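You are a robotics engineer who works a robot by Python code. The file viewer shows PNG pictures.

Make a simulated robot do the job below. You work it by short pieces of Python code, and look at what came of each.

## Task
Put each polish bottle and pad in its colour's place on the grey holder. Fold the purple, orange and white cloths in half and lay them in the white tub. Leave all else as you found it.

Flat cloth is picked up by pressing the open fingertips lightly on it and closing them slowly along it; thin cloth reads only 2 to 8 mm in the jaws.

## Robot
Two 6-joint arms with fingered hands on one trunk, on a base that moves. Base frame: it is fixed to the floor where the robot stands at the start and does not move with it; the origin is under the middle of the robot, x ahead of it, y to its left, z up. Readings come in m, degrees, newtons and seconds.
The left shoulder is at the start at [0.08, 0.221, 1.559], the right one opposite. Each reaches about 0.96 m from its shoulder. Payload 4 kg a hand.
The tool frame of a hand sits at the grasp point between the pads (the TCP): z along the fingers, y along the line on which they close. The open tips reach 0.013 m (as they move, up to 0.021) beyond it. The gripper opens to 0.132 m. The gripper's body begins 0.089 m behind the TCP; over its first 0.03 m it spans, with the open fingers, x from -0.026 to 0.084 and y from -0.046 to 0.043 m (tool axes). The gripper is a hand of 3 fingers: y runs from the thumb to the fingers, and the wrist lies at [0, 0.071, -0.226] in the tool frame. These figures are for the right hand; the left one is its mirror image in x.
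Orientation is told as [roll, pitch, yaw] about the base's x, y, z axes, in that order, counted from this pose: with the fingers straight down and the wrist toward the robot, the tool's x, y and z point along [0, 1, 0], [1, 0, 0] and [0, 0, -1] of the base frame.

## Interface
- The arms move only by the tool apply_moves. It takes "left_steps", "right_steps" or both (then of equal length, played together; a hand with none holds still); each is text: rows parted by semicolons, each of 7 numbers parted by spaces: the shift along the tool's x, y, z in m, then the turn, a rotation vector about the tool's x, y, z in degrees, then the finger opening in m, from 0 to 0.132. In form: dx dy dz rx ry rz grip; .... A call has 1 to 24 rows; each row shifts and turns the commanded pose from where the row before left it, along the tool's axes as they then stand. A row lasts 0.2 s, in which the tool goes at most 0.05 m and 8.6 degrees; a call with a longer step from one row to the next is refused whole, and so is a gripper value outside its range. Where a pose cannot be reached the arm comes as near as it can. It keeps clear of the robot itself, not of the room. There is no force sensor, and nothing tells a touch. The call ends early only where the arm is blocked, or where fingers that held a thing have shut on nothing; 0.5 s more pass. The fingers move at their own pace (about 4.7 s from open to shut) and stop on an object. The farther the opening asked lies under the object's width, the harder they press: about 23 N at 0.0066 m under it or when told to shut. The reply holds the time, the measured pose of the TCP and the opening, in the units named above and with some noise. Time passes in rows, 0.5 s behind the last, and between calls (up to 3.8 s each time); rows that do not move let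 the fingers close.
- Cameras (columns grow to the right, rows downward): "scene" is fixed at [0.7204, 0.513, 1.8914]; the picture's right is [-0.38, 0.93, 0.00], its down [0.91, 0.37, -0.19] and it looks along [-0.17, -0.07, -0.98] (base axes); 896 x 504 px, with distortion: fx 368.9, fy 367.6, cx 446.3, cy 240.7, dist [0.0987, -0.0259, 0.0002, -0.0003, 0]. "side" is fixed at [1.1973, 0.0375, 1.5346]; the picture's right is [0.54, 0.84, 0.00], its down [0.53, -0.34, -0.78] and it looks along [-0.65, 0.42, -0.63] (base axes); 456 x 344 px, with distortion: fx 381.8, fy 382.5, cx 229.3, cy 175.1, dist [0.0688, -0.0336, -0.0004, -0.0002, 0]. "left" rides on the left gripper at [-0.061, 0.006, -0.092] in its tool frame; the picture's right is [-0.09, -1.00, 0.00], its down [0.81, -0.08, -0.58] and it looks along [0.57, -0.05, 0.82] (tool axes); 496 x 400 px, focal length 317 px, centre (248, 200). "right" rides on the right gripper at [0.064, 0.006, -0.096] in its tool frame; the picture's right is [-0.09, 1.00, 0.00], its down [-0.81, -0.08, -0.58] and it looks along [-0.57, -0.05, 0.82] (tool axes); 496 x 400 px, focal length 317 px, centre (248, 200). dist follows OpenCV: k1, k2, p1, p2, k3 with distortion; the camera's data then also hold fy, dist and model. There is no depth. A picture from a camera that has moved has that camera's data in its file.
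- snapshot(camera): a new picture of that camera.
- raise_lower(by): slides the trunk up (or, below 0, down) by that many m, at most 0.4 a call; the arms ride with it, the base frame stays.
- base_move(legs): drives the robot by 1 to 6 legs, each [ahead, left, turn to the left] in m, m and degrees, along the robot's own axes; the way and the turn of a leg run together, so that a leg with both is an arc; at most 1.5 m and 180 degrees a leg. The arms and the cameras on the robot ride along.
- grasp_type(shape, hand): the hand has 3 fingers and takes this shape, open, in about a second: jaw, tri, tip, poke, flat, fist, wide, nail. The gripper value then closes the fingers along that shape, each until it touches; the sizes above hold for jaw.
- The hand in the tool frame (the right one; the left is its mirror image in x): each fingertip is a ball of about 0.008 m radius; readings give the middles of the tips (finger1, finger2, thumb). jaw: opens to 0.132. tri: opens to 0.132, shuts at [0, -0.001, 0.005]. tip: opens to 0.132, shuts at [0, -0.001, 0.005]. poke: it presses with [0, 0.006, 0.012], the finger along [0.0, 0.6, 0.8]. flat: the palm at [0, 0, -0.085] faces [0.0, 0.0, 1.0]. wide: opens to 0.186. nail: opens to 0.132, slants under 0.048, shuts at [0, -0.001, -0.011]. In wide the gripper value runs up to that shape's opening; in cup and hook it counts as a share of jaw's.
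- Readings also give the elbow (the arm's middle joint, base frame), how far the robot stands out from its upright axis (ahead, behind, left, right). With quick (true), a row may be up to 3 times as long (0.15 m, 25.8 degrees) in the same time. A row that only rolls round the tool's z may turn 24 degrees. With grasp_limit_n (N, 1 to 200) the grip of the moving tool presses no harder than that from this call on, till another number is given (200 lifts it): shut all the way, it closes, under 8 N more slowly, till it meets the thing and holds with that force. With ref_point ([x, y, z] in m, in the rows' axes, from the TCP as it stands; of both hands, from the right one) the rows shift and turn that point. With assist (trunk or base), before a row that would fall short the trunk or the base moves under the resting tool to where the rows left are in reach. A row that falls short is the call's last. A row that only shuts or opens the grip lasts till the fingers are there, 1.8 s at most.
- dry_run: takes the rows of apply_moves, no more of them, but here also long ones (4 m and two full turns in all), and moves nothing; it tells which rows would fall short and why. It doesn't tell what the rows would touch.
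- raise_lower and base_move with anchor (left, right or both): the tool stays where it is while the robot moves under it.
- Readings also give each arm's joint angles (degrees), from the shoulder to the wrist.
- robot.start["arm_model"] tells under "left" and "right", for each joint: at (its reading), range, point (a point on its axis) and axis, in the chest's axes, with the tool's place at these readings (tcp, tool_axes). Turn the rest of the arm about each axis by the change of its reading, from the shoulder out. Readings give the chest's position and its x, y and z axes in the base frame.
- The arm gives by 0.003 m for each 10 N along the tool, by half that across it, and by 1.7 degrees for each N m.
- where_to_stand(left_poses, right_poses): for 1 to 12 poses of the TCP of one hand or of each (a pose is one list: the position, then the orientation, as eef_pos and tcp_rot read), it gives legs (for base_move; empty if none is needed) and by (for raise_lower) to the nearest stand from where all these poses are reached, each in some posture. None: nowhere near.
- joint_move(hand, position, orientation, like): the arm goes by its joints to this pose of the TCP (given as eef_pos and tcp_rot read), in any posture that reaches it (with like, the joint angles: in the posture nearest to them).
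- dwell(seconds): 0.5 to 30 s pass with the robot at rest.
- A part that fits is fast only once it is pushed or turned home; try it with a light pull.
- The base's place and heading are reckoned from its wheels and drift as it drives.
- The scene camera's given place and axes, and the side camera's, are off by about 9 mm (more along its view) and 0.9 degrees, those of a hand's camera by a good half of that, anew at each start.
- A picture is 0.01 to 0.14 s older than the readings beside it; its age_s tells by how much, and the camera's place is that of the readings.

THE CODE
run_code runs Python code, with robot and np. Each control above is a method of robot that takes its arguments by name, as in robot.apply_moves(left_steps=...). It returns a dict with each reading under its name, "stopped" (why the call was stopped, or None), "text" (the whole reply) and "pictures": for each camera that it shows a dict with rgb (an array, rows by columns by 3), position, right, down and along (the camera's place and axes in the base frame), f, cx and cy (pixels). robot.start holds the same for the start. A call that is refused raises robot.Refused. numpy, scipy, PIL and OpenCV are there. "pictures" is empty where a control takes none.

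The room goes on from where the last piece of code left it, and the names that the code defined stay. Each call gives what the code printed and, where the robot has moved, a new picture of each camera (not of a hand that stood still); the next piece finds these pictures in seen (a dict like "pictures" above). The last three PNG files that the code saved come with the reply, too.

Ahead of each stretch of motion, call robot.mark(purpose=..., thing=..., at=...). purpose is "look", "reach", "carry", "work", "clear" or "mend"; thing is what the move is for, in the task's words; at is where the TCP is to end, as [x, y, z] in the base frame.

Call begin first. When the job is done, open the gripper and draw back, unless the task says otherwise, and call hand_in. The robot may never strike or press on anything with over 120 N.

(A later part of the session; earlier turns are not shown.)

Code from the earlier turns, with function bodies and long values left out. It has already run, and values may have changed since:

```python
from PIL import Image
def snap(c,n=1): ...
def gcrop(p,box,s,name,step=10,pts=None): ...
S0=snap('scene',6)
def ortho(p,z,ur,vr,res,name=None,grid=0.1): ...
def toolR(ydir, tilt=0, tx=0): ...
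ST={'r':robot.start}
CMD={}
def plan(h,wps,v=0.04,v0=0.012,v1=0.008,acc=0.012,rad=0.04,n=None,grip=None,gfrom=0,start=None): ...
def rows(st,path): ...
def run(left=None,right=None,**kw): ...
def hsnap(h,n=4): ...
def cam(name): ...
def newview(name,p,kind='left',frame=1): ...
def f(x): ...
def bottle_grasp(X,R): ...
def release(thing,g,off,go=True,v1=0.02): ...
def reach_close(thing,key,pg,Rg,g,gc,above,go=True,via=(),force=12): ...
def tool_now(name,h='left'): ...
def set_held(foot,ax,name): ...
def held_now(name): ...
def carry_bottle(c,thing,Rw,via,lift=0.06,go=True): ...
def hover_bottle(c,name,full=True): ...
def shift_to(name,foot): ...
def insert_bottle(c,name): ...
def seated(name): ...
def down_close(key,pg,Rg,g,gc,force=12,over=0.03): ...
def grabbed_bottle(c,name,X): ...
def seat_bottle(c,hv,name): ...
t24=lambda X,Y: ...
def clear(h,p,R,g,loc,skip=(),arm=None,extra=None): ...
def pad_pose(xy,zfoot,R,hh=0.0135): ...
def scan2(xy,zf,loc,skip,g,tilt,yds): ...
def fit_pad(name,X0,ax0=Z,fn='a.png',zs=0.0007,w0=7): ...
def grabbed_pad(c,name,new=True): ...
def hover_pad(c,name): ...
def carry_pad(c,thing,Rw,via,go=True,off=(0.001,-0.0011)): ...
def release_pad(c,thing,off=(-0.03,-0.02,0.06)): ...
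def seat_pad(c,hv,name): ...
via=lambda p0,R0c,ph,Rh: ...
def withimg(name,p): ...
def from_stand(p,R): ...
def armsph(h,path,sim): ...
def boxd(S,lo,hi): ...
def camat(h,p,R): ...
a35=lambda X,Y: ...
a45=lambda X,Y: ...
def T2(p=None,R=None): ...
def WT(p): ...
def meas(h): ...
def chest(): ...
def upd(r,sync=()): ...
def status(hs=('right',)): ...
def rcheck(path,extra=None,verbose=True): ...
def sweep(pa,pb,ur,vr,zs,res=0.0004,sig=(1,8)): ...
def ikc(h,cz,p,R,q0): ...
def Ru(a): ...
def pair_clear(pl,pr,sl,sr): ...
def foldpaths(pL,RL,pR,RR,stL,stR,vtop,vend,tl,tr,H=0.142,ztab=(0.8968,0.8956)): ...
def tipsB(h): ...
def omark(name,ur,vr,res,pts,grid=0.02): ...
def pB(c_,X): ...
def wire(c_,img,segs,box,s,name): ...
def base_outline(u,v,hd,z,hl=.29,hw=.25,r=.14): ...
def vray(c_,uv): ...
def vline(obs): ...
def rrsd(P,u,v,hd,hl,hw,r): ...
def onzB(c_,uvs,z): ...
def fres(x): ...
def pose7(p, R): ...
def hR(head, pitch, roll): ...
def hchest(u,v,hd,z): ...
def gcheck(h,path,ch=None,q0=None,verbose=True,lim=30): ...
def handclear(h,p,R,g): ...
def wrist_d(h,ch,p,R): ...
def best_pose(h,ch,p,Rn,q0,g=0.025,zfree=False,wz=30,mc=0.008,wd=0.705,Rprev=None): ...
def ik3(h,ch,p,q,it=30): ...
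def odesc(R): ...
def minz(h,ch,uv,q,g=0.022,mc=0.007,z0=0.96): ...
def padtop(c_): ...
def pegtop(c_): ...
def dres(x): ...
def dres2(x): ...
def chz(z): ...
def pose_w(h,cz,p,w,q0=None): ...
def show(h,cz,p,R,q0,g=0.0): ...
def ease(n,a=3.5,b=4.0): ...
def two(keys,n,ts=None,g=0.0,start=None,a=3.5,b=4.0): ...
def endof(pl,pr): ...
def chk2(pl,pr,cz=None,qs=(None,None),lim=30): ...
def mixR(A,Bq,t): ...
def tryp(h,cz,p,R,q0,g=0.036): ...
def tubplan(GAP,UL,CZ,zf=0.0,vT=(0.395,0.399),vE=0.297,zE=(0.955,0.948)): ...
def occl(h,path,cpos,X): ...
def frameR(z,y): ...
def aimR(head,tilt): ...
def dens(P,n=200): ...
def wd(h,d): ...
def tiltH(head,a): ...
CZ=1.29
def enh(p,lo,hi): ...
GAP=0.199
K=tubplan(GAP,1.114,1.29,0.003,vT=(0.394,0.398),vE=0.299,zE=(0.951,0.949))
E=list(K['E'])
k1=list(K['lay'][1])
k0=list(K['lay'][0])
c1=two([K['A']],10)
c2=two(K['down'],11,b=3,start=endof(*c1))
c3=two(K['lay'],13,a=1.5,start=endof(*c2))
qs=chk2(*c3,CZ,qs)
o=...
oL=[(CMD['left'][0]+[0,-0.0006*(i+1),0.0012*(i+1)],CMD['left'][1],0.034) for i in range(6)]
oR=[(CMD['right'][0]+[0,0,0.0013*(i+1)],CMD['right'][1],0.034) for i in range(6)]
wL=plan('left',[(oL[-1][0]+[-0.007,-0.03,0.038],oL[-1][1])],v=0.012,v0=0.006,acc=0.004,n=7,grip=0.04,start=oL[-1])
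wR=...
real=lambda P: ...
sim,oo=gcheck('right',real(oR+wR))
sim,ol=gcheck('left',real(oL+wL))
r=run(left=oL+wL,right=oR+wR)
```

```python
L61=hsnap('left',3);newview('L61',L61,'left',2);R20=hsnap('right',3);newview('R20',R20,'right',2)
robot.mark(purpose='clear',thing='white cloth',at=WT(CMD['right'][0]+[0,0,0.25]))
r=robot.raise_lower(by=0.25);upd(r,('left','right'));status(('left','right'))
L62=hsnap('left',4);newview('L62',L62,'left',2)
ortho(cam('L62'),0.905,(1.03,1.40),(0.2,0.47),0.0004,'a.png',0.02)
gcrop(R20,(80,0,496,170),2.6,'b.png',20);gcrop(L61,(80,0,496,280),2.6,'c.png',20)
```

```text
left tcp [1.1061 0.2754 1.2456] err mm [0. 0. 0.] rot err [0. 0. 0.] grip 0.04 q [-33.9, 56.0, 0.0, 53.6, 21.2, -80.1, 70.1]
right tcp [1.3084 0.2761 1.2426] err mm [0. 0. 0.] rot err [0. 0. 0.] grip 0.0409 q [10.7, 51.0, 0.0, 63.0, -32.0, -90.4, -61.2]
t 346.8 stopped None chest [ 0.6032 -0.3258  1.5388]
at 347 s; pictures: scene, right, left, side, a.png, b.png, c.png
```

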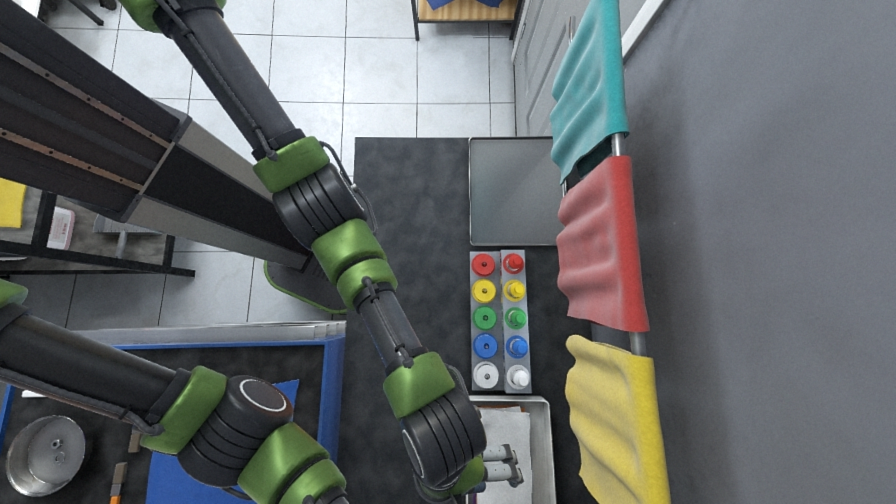

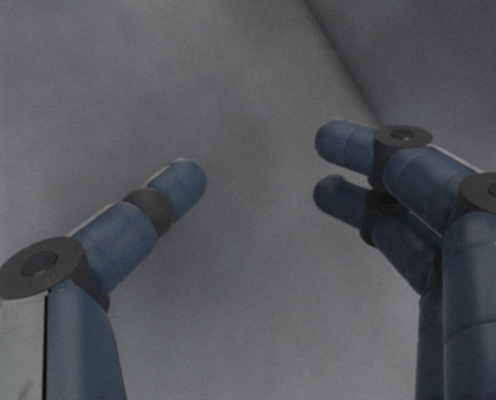

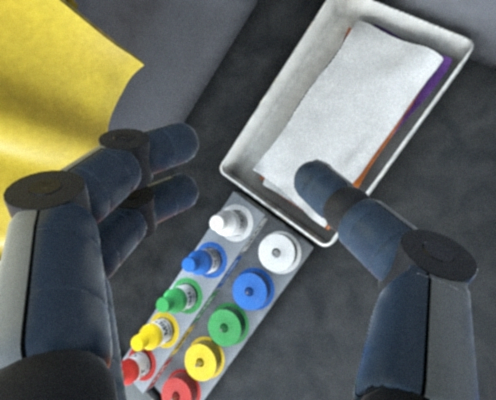

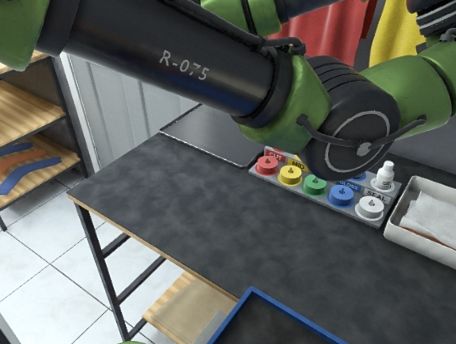

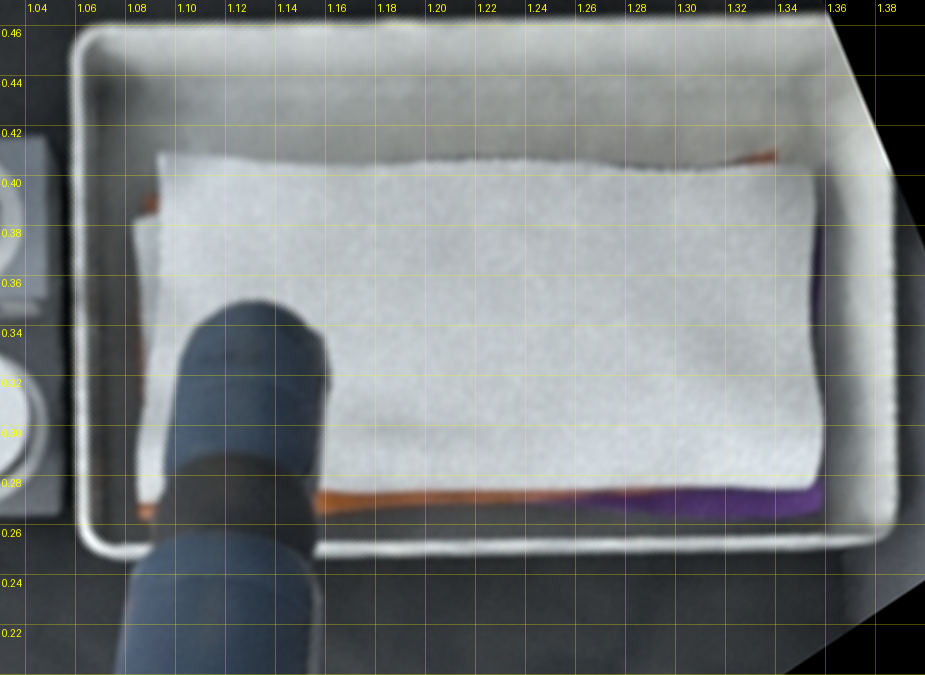

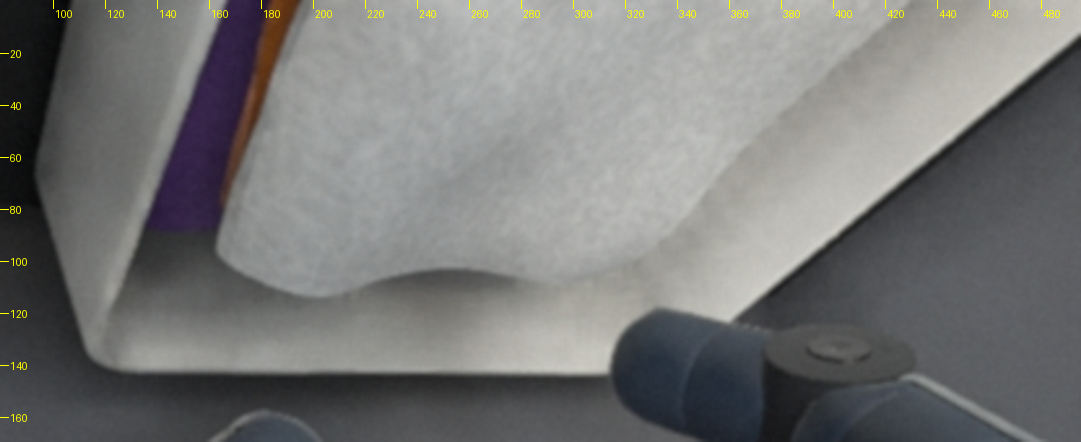

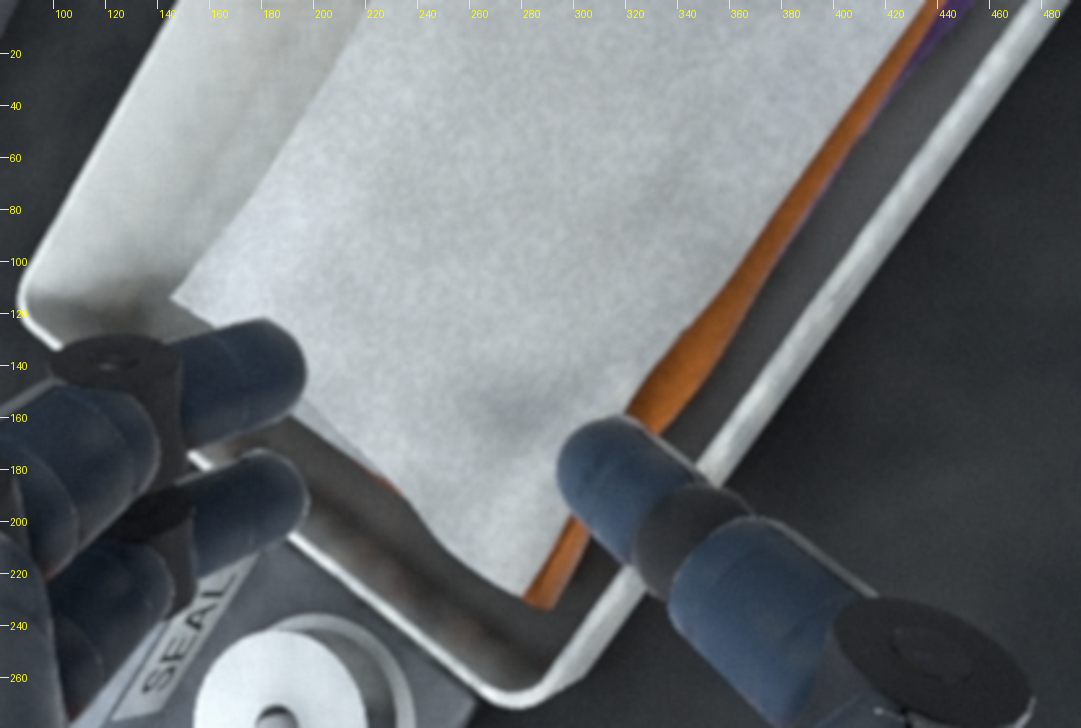

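```python
pL=np.array([0.70,0.10,1.20]);pR=np.array([1.0,0.05,1.20])
bL=plan('left',[(pL,mixR(CMD['left'][1],Ru(45)@toolR(105),.5))],v=0.035,n=18,grip=0.132)
bR=plan('right',[(pR,tiltH(65,12)@CMD['right'][1])],v=0.035,n=18,grip=0.132)
chk2(bL,bR)
o=robot.dry_run(left_steps='; '.join(rows(CMD['left'],bL)),right_steps='; '.join(rows(CMD['right'],bR)));print(o['text'][:100])
so_=[gcheck(h,p_,verbose=False)[1] for h,p_ in(('left',bL),('right',bR))];print(so_)
assert o['text'].startswith('every row') and so_[1]['cab'][0]>20
robot.mark(purpose='clear',thing='white cloth',at=WT(pR))
r=run(left=bL,right=bR)
```

```text
left rows 18 max err 0.0443 qmin [ -34.   -2.   56.   16. -115.   70.] qmax [-26.  55. 144.  21. -81.  75.] max dq 8.4 end [ -26.   -2.  144.   16. -115.   71.]
   {}
right rows 18 max err 0.0000 qmin [ -16.   -5.   64.  -45. -108.  -63.] qmax [ 10.  50. 137. -32. -91. -48.] max dq 7.3 end [ -16.   -5.  137.  -45. -108.  -48.]
   {'wall': (21.2, 0)}
   pair (np.float64(25.0), 0) step [0.03, 0.026]
left hand would fall short: row 12, 13, 14, 16 (row 12: joint 5 at its end (1 is at the shoulder); s
[{'towel': (68.9, 0), 'beige': (335.2, 0), 'cab': (249.6, 12), 'wall': (234.6, 0), 'table': (215.9, 14), 'bottles': (269.8, 3), 'pads': (276.9, 4), 'holder': (305.4, 3), 'tubL': (266.3, 3), 'tubR': (352.8, 0), 'tubN': (266.3, 3), 'tubF': (340.4, 0)}, {'towel': (71.3, 0), 'beige': (175.1, 0), 'cab': (112.3, 13), 'wall': (21.2, 0), 'table': (264.4, 9), 'bottles': (291.5, 7), 'pads': (307.9, 9), 'holder': (329.0, 7), 'tubL': (296.8, 9), 'tubR': (273.7, 0), 'tubN': (271.8, 3), 'tubF': (333.6, 0)}]
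Traceback (most recent call last):
  File "code147", line 7, in <module>
    assert o['text'].startswith('every row') and so_[1]['cab'][0]>20
           ^^^^^^^^^^^^^^^^^^^^^^^^^^^^^^^^^^^^^^^^^^^^^^^^^^^^^^^^^
AssertionError
at 347 s; pictures: scene, side
```

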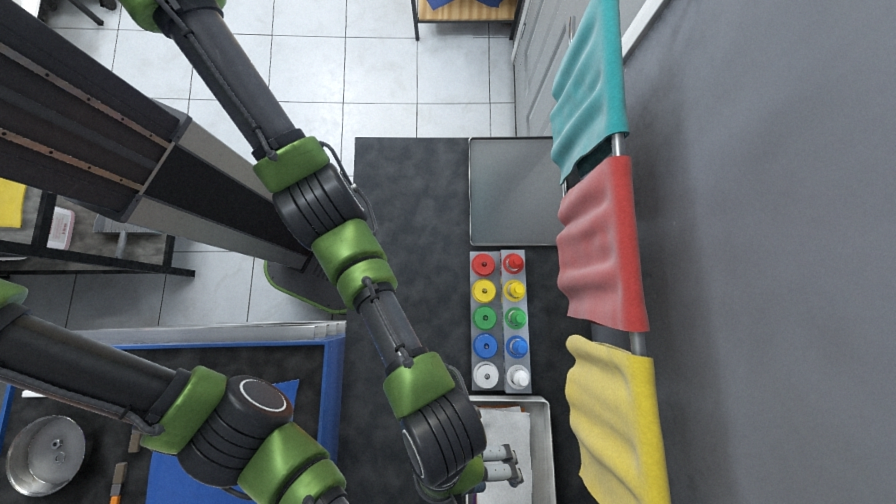

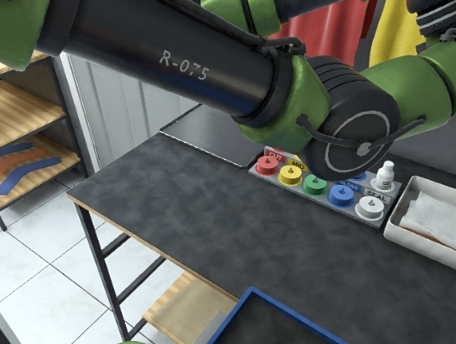

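```python
pL=np.array([0.72,0.11,1.16]);pR=np.array([1.0,0.05,1.17])
bL=plan('left',[(pL,tiltH(50,12)@CMD['left'][1])],v=0.035,n=18,grip=0.132)
bR=plan('right',[(pR,tiltH(65,12)@CMD['right'][1])],v=0.035,n=18,grip=0.132)
chk2(bL,bR)
o=robot.dry_run(left_steps='; '.join(rows(CMD['left'],bL)),right_steps='; '.join(rows(CMD['right'],bR)));print(o['text'][:100])
so_=[gcheck(h,p_,verbose=False)[1] for h,p_ in(('left',bL),('right',bR))]
assert o['text'].startswith('every row') and so_[1]['cab'][0]>20
robot.mark(purpose='clear',thing='white cloth',at=WT(pR))
r=run(left=bL,right=bR)
S16=snap('scene',4);D11=snap('side',4)
ortho(withimg('S0',S16),0.905,(0.66,1.30),(0.2,0.48),0.0005,'a.png',0.1)
gcrop(D11,(235,110,456,290),4.5,'b.png',0)
Image.fromarray(np.concatenate([S0['rgb'],S16['rgb']],0)).save('c.png')
```

```text
left rows 18 max err 0.0000 qmin [-33. -18.  56.  21. -94.  57.] qmax [-18.  54. 140.  28. -81.  72.] max dq 8.7 end [-18. -18. 140.  28. -87.  57.]
   {}
right rows 18 max err 0.0000 qmin [ -16.   -8.   64.  -44. -104.  -62.] qmax [ 10.  50. 134. -32. -91. -43.] max dq 7.2 end [ -16.   -8.  134.  -44. -104.  -43.]
   {'wall': (21.2, 0)}
   pair (np.float64(25.4), 0) step [0.029, 0.027]
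every row is in reach
left fingertips at the last pose, as now bent (base frame): [[0.595, 0.398, 1.
left tcp [0.7189 0.1101 1.1602] err mm [-1.1  0.1  0.2] rot err [-0.4  -0.1  -0.16] grip 0.1314 q [-18.1, -18.0, 0.0, 140.1, 28.2, -87.2, 57.0]
right tcp [0.9999 0.0501 1.1705] err mm [-0.1  0.1  0.5] rot err [-0.18 -0.13 -0.17] grip 0.1308 q [-15.6, -8.5, 0.0, 134.6, -43.9, -104.3, -43.6]
t 351.7 stopped None chest [ 0.5996 -0.3285  1.5389]
at 352 s; pictures: scene, right, left, side, a.png, b.png, c.png
```

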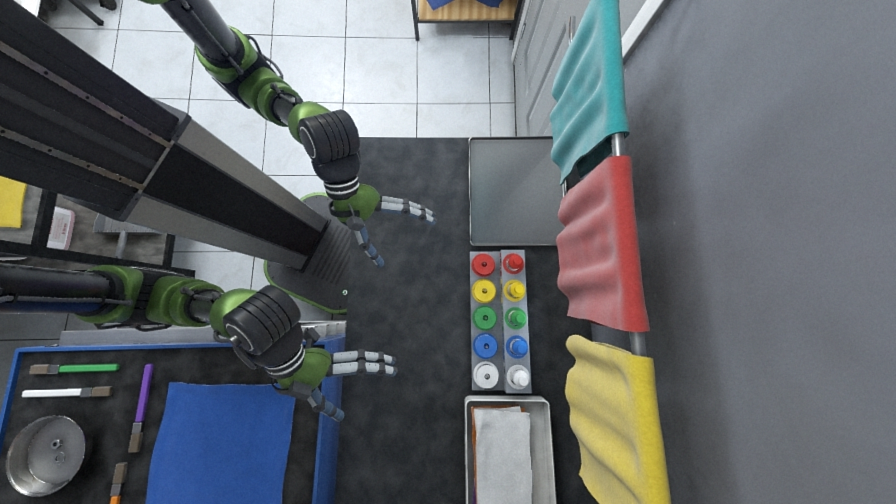

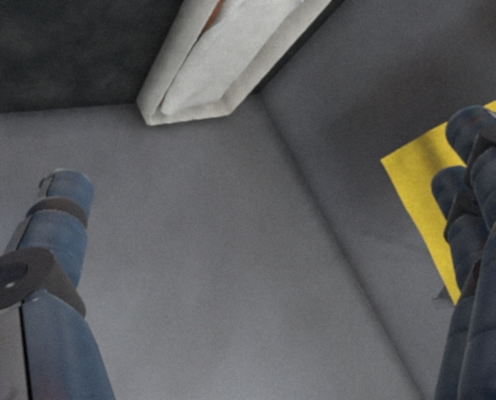

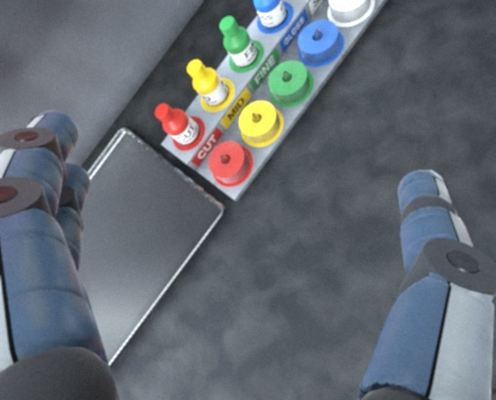

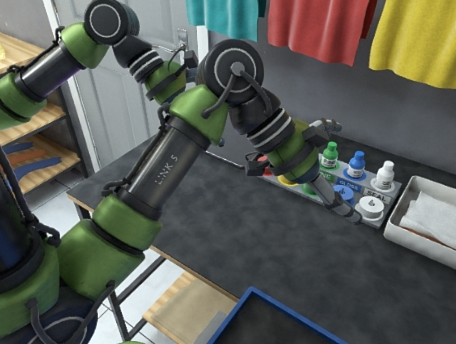

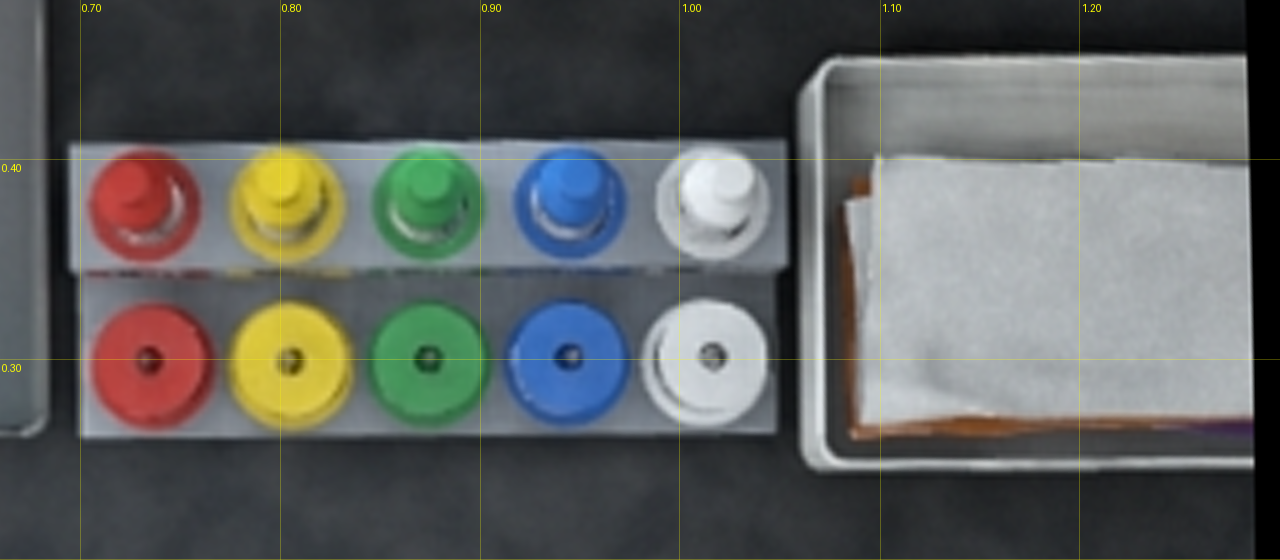

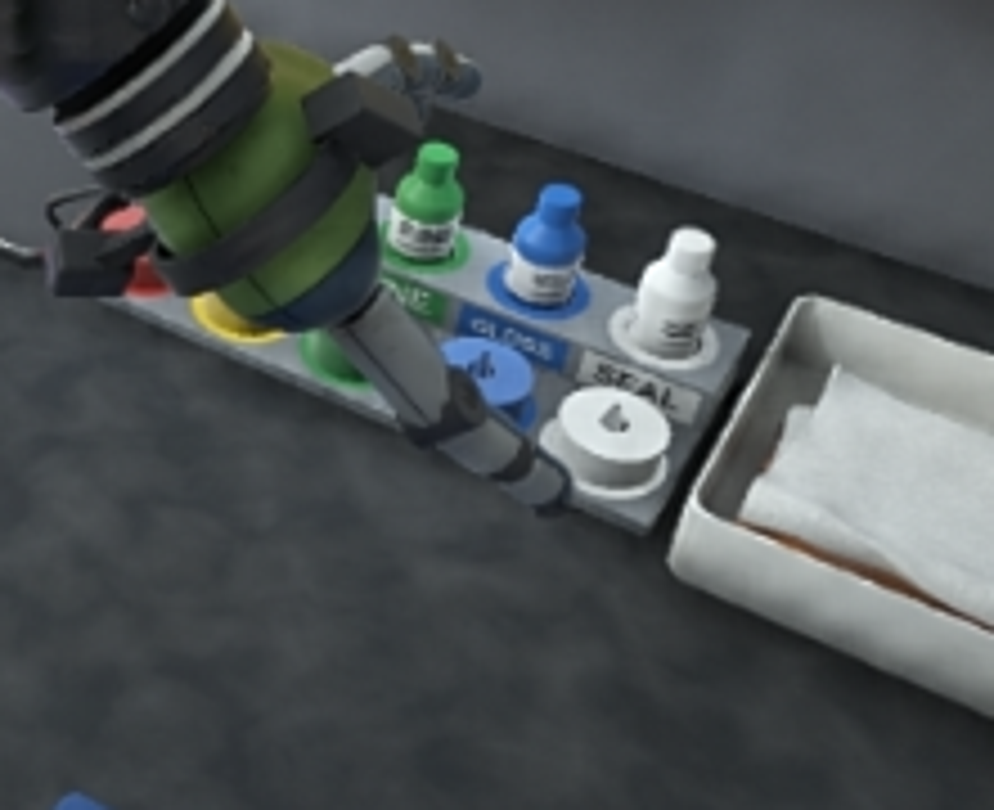

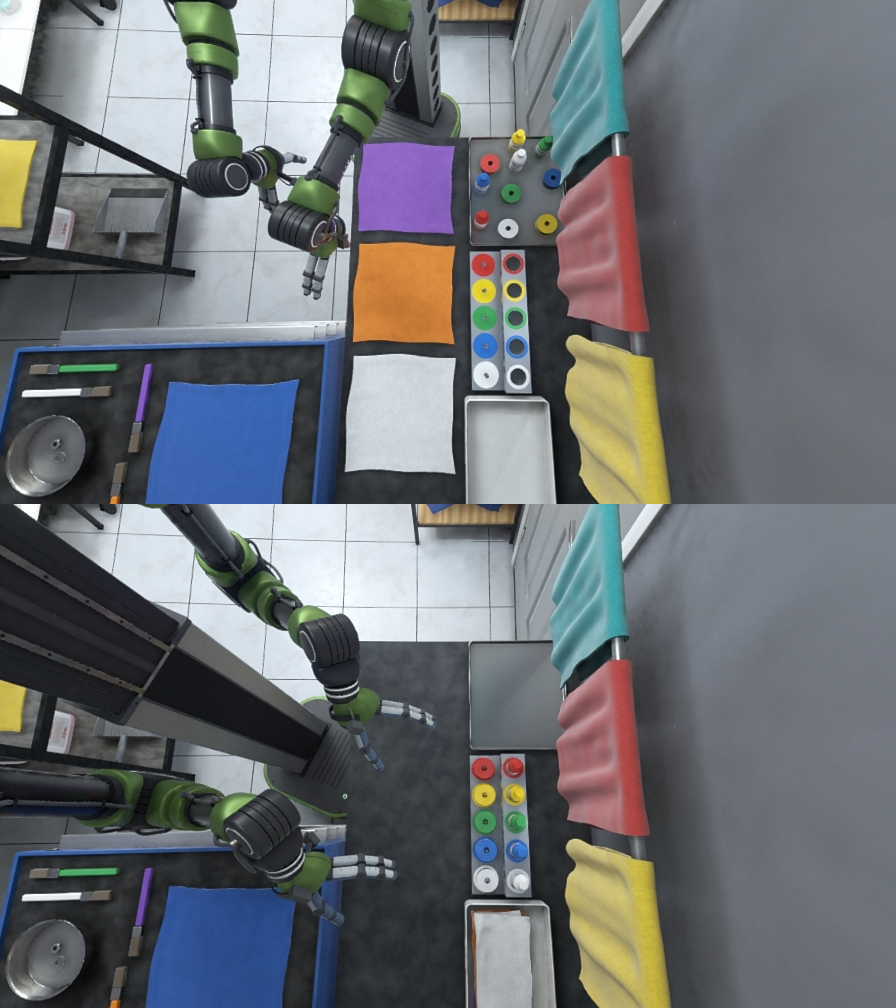

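Request:
hand_in()

```text
Handed in.
```

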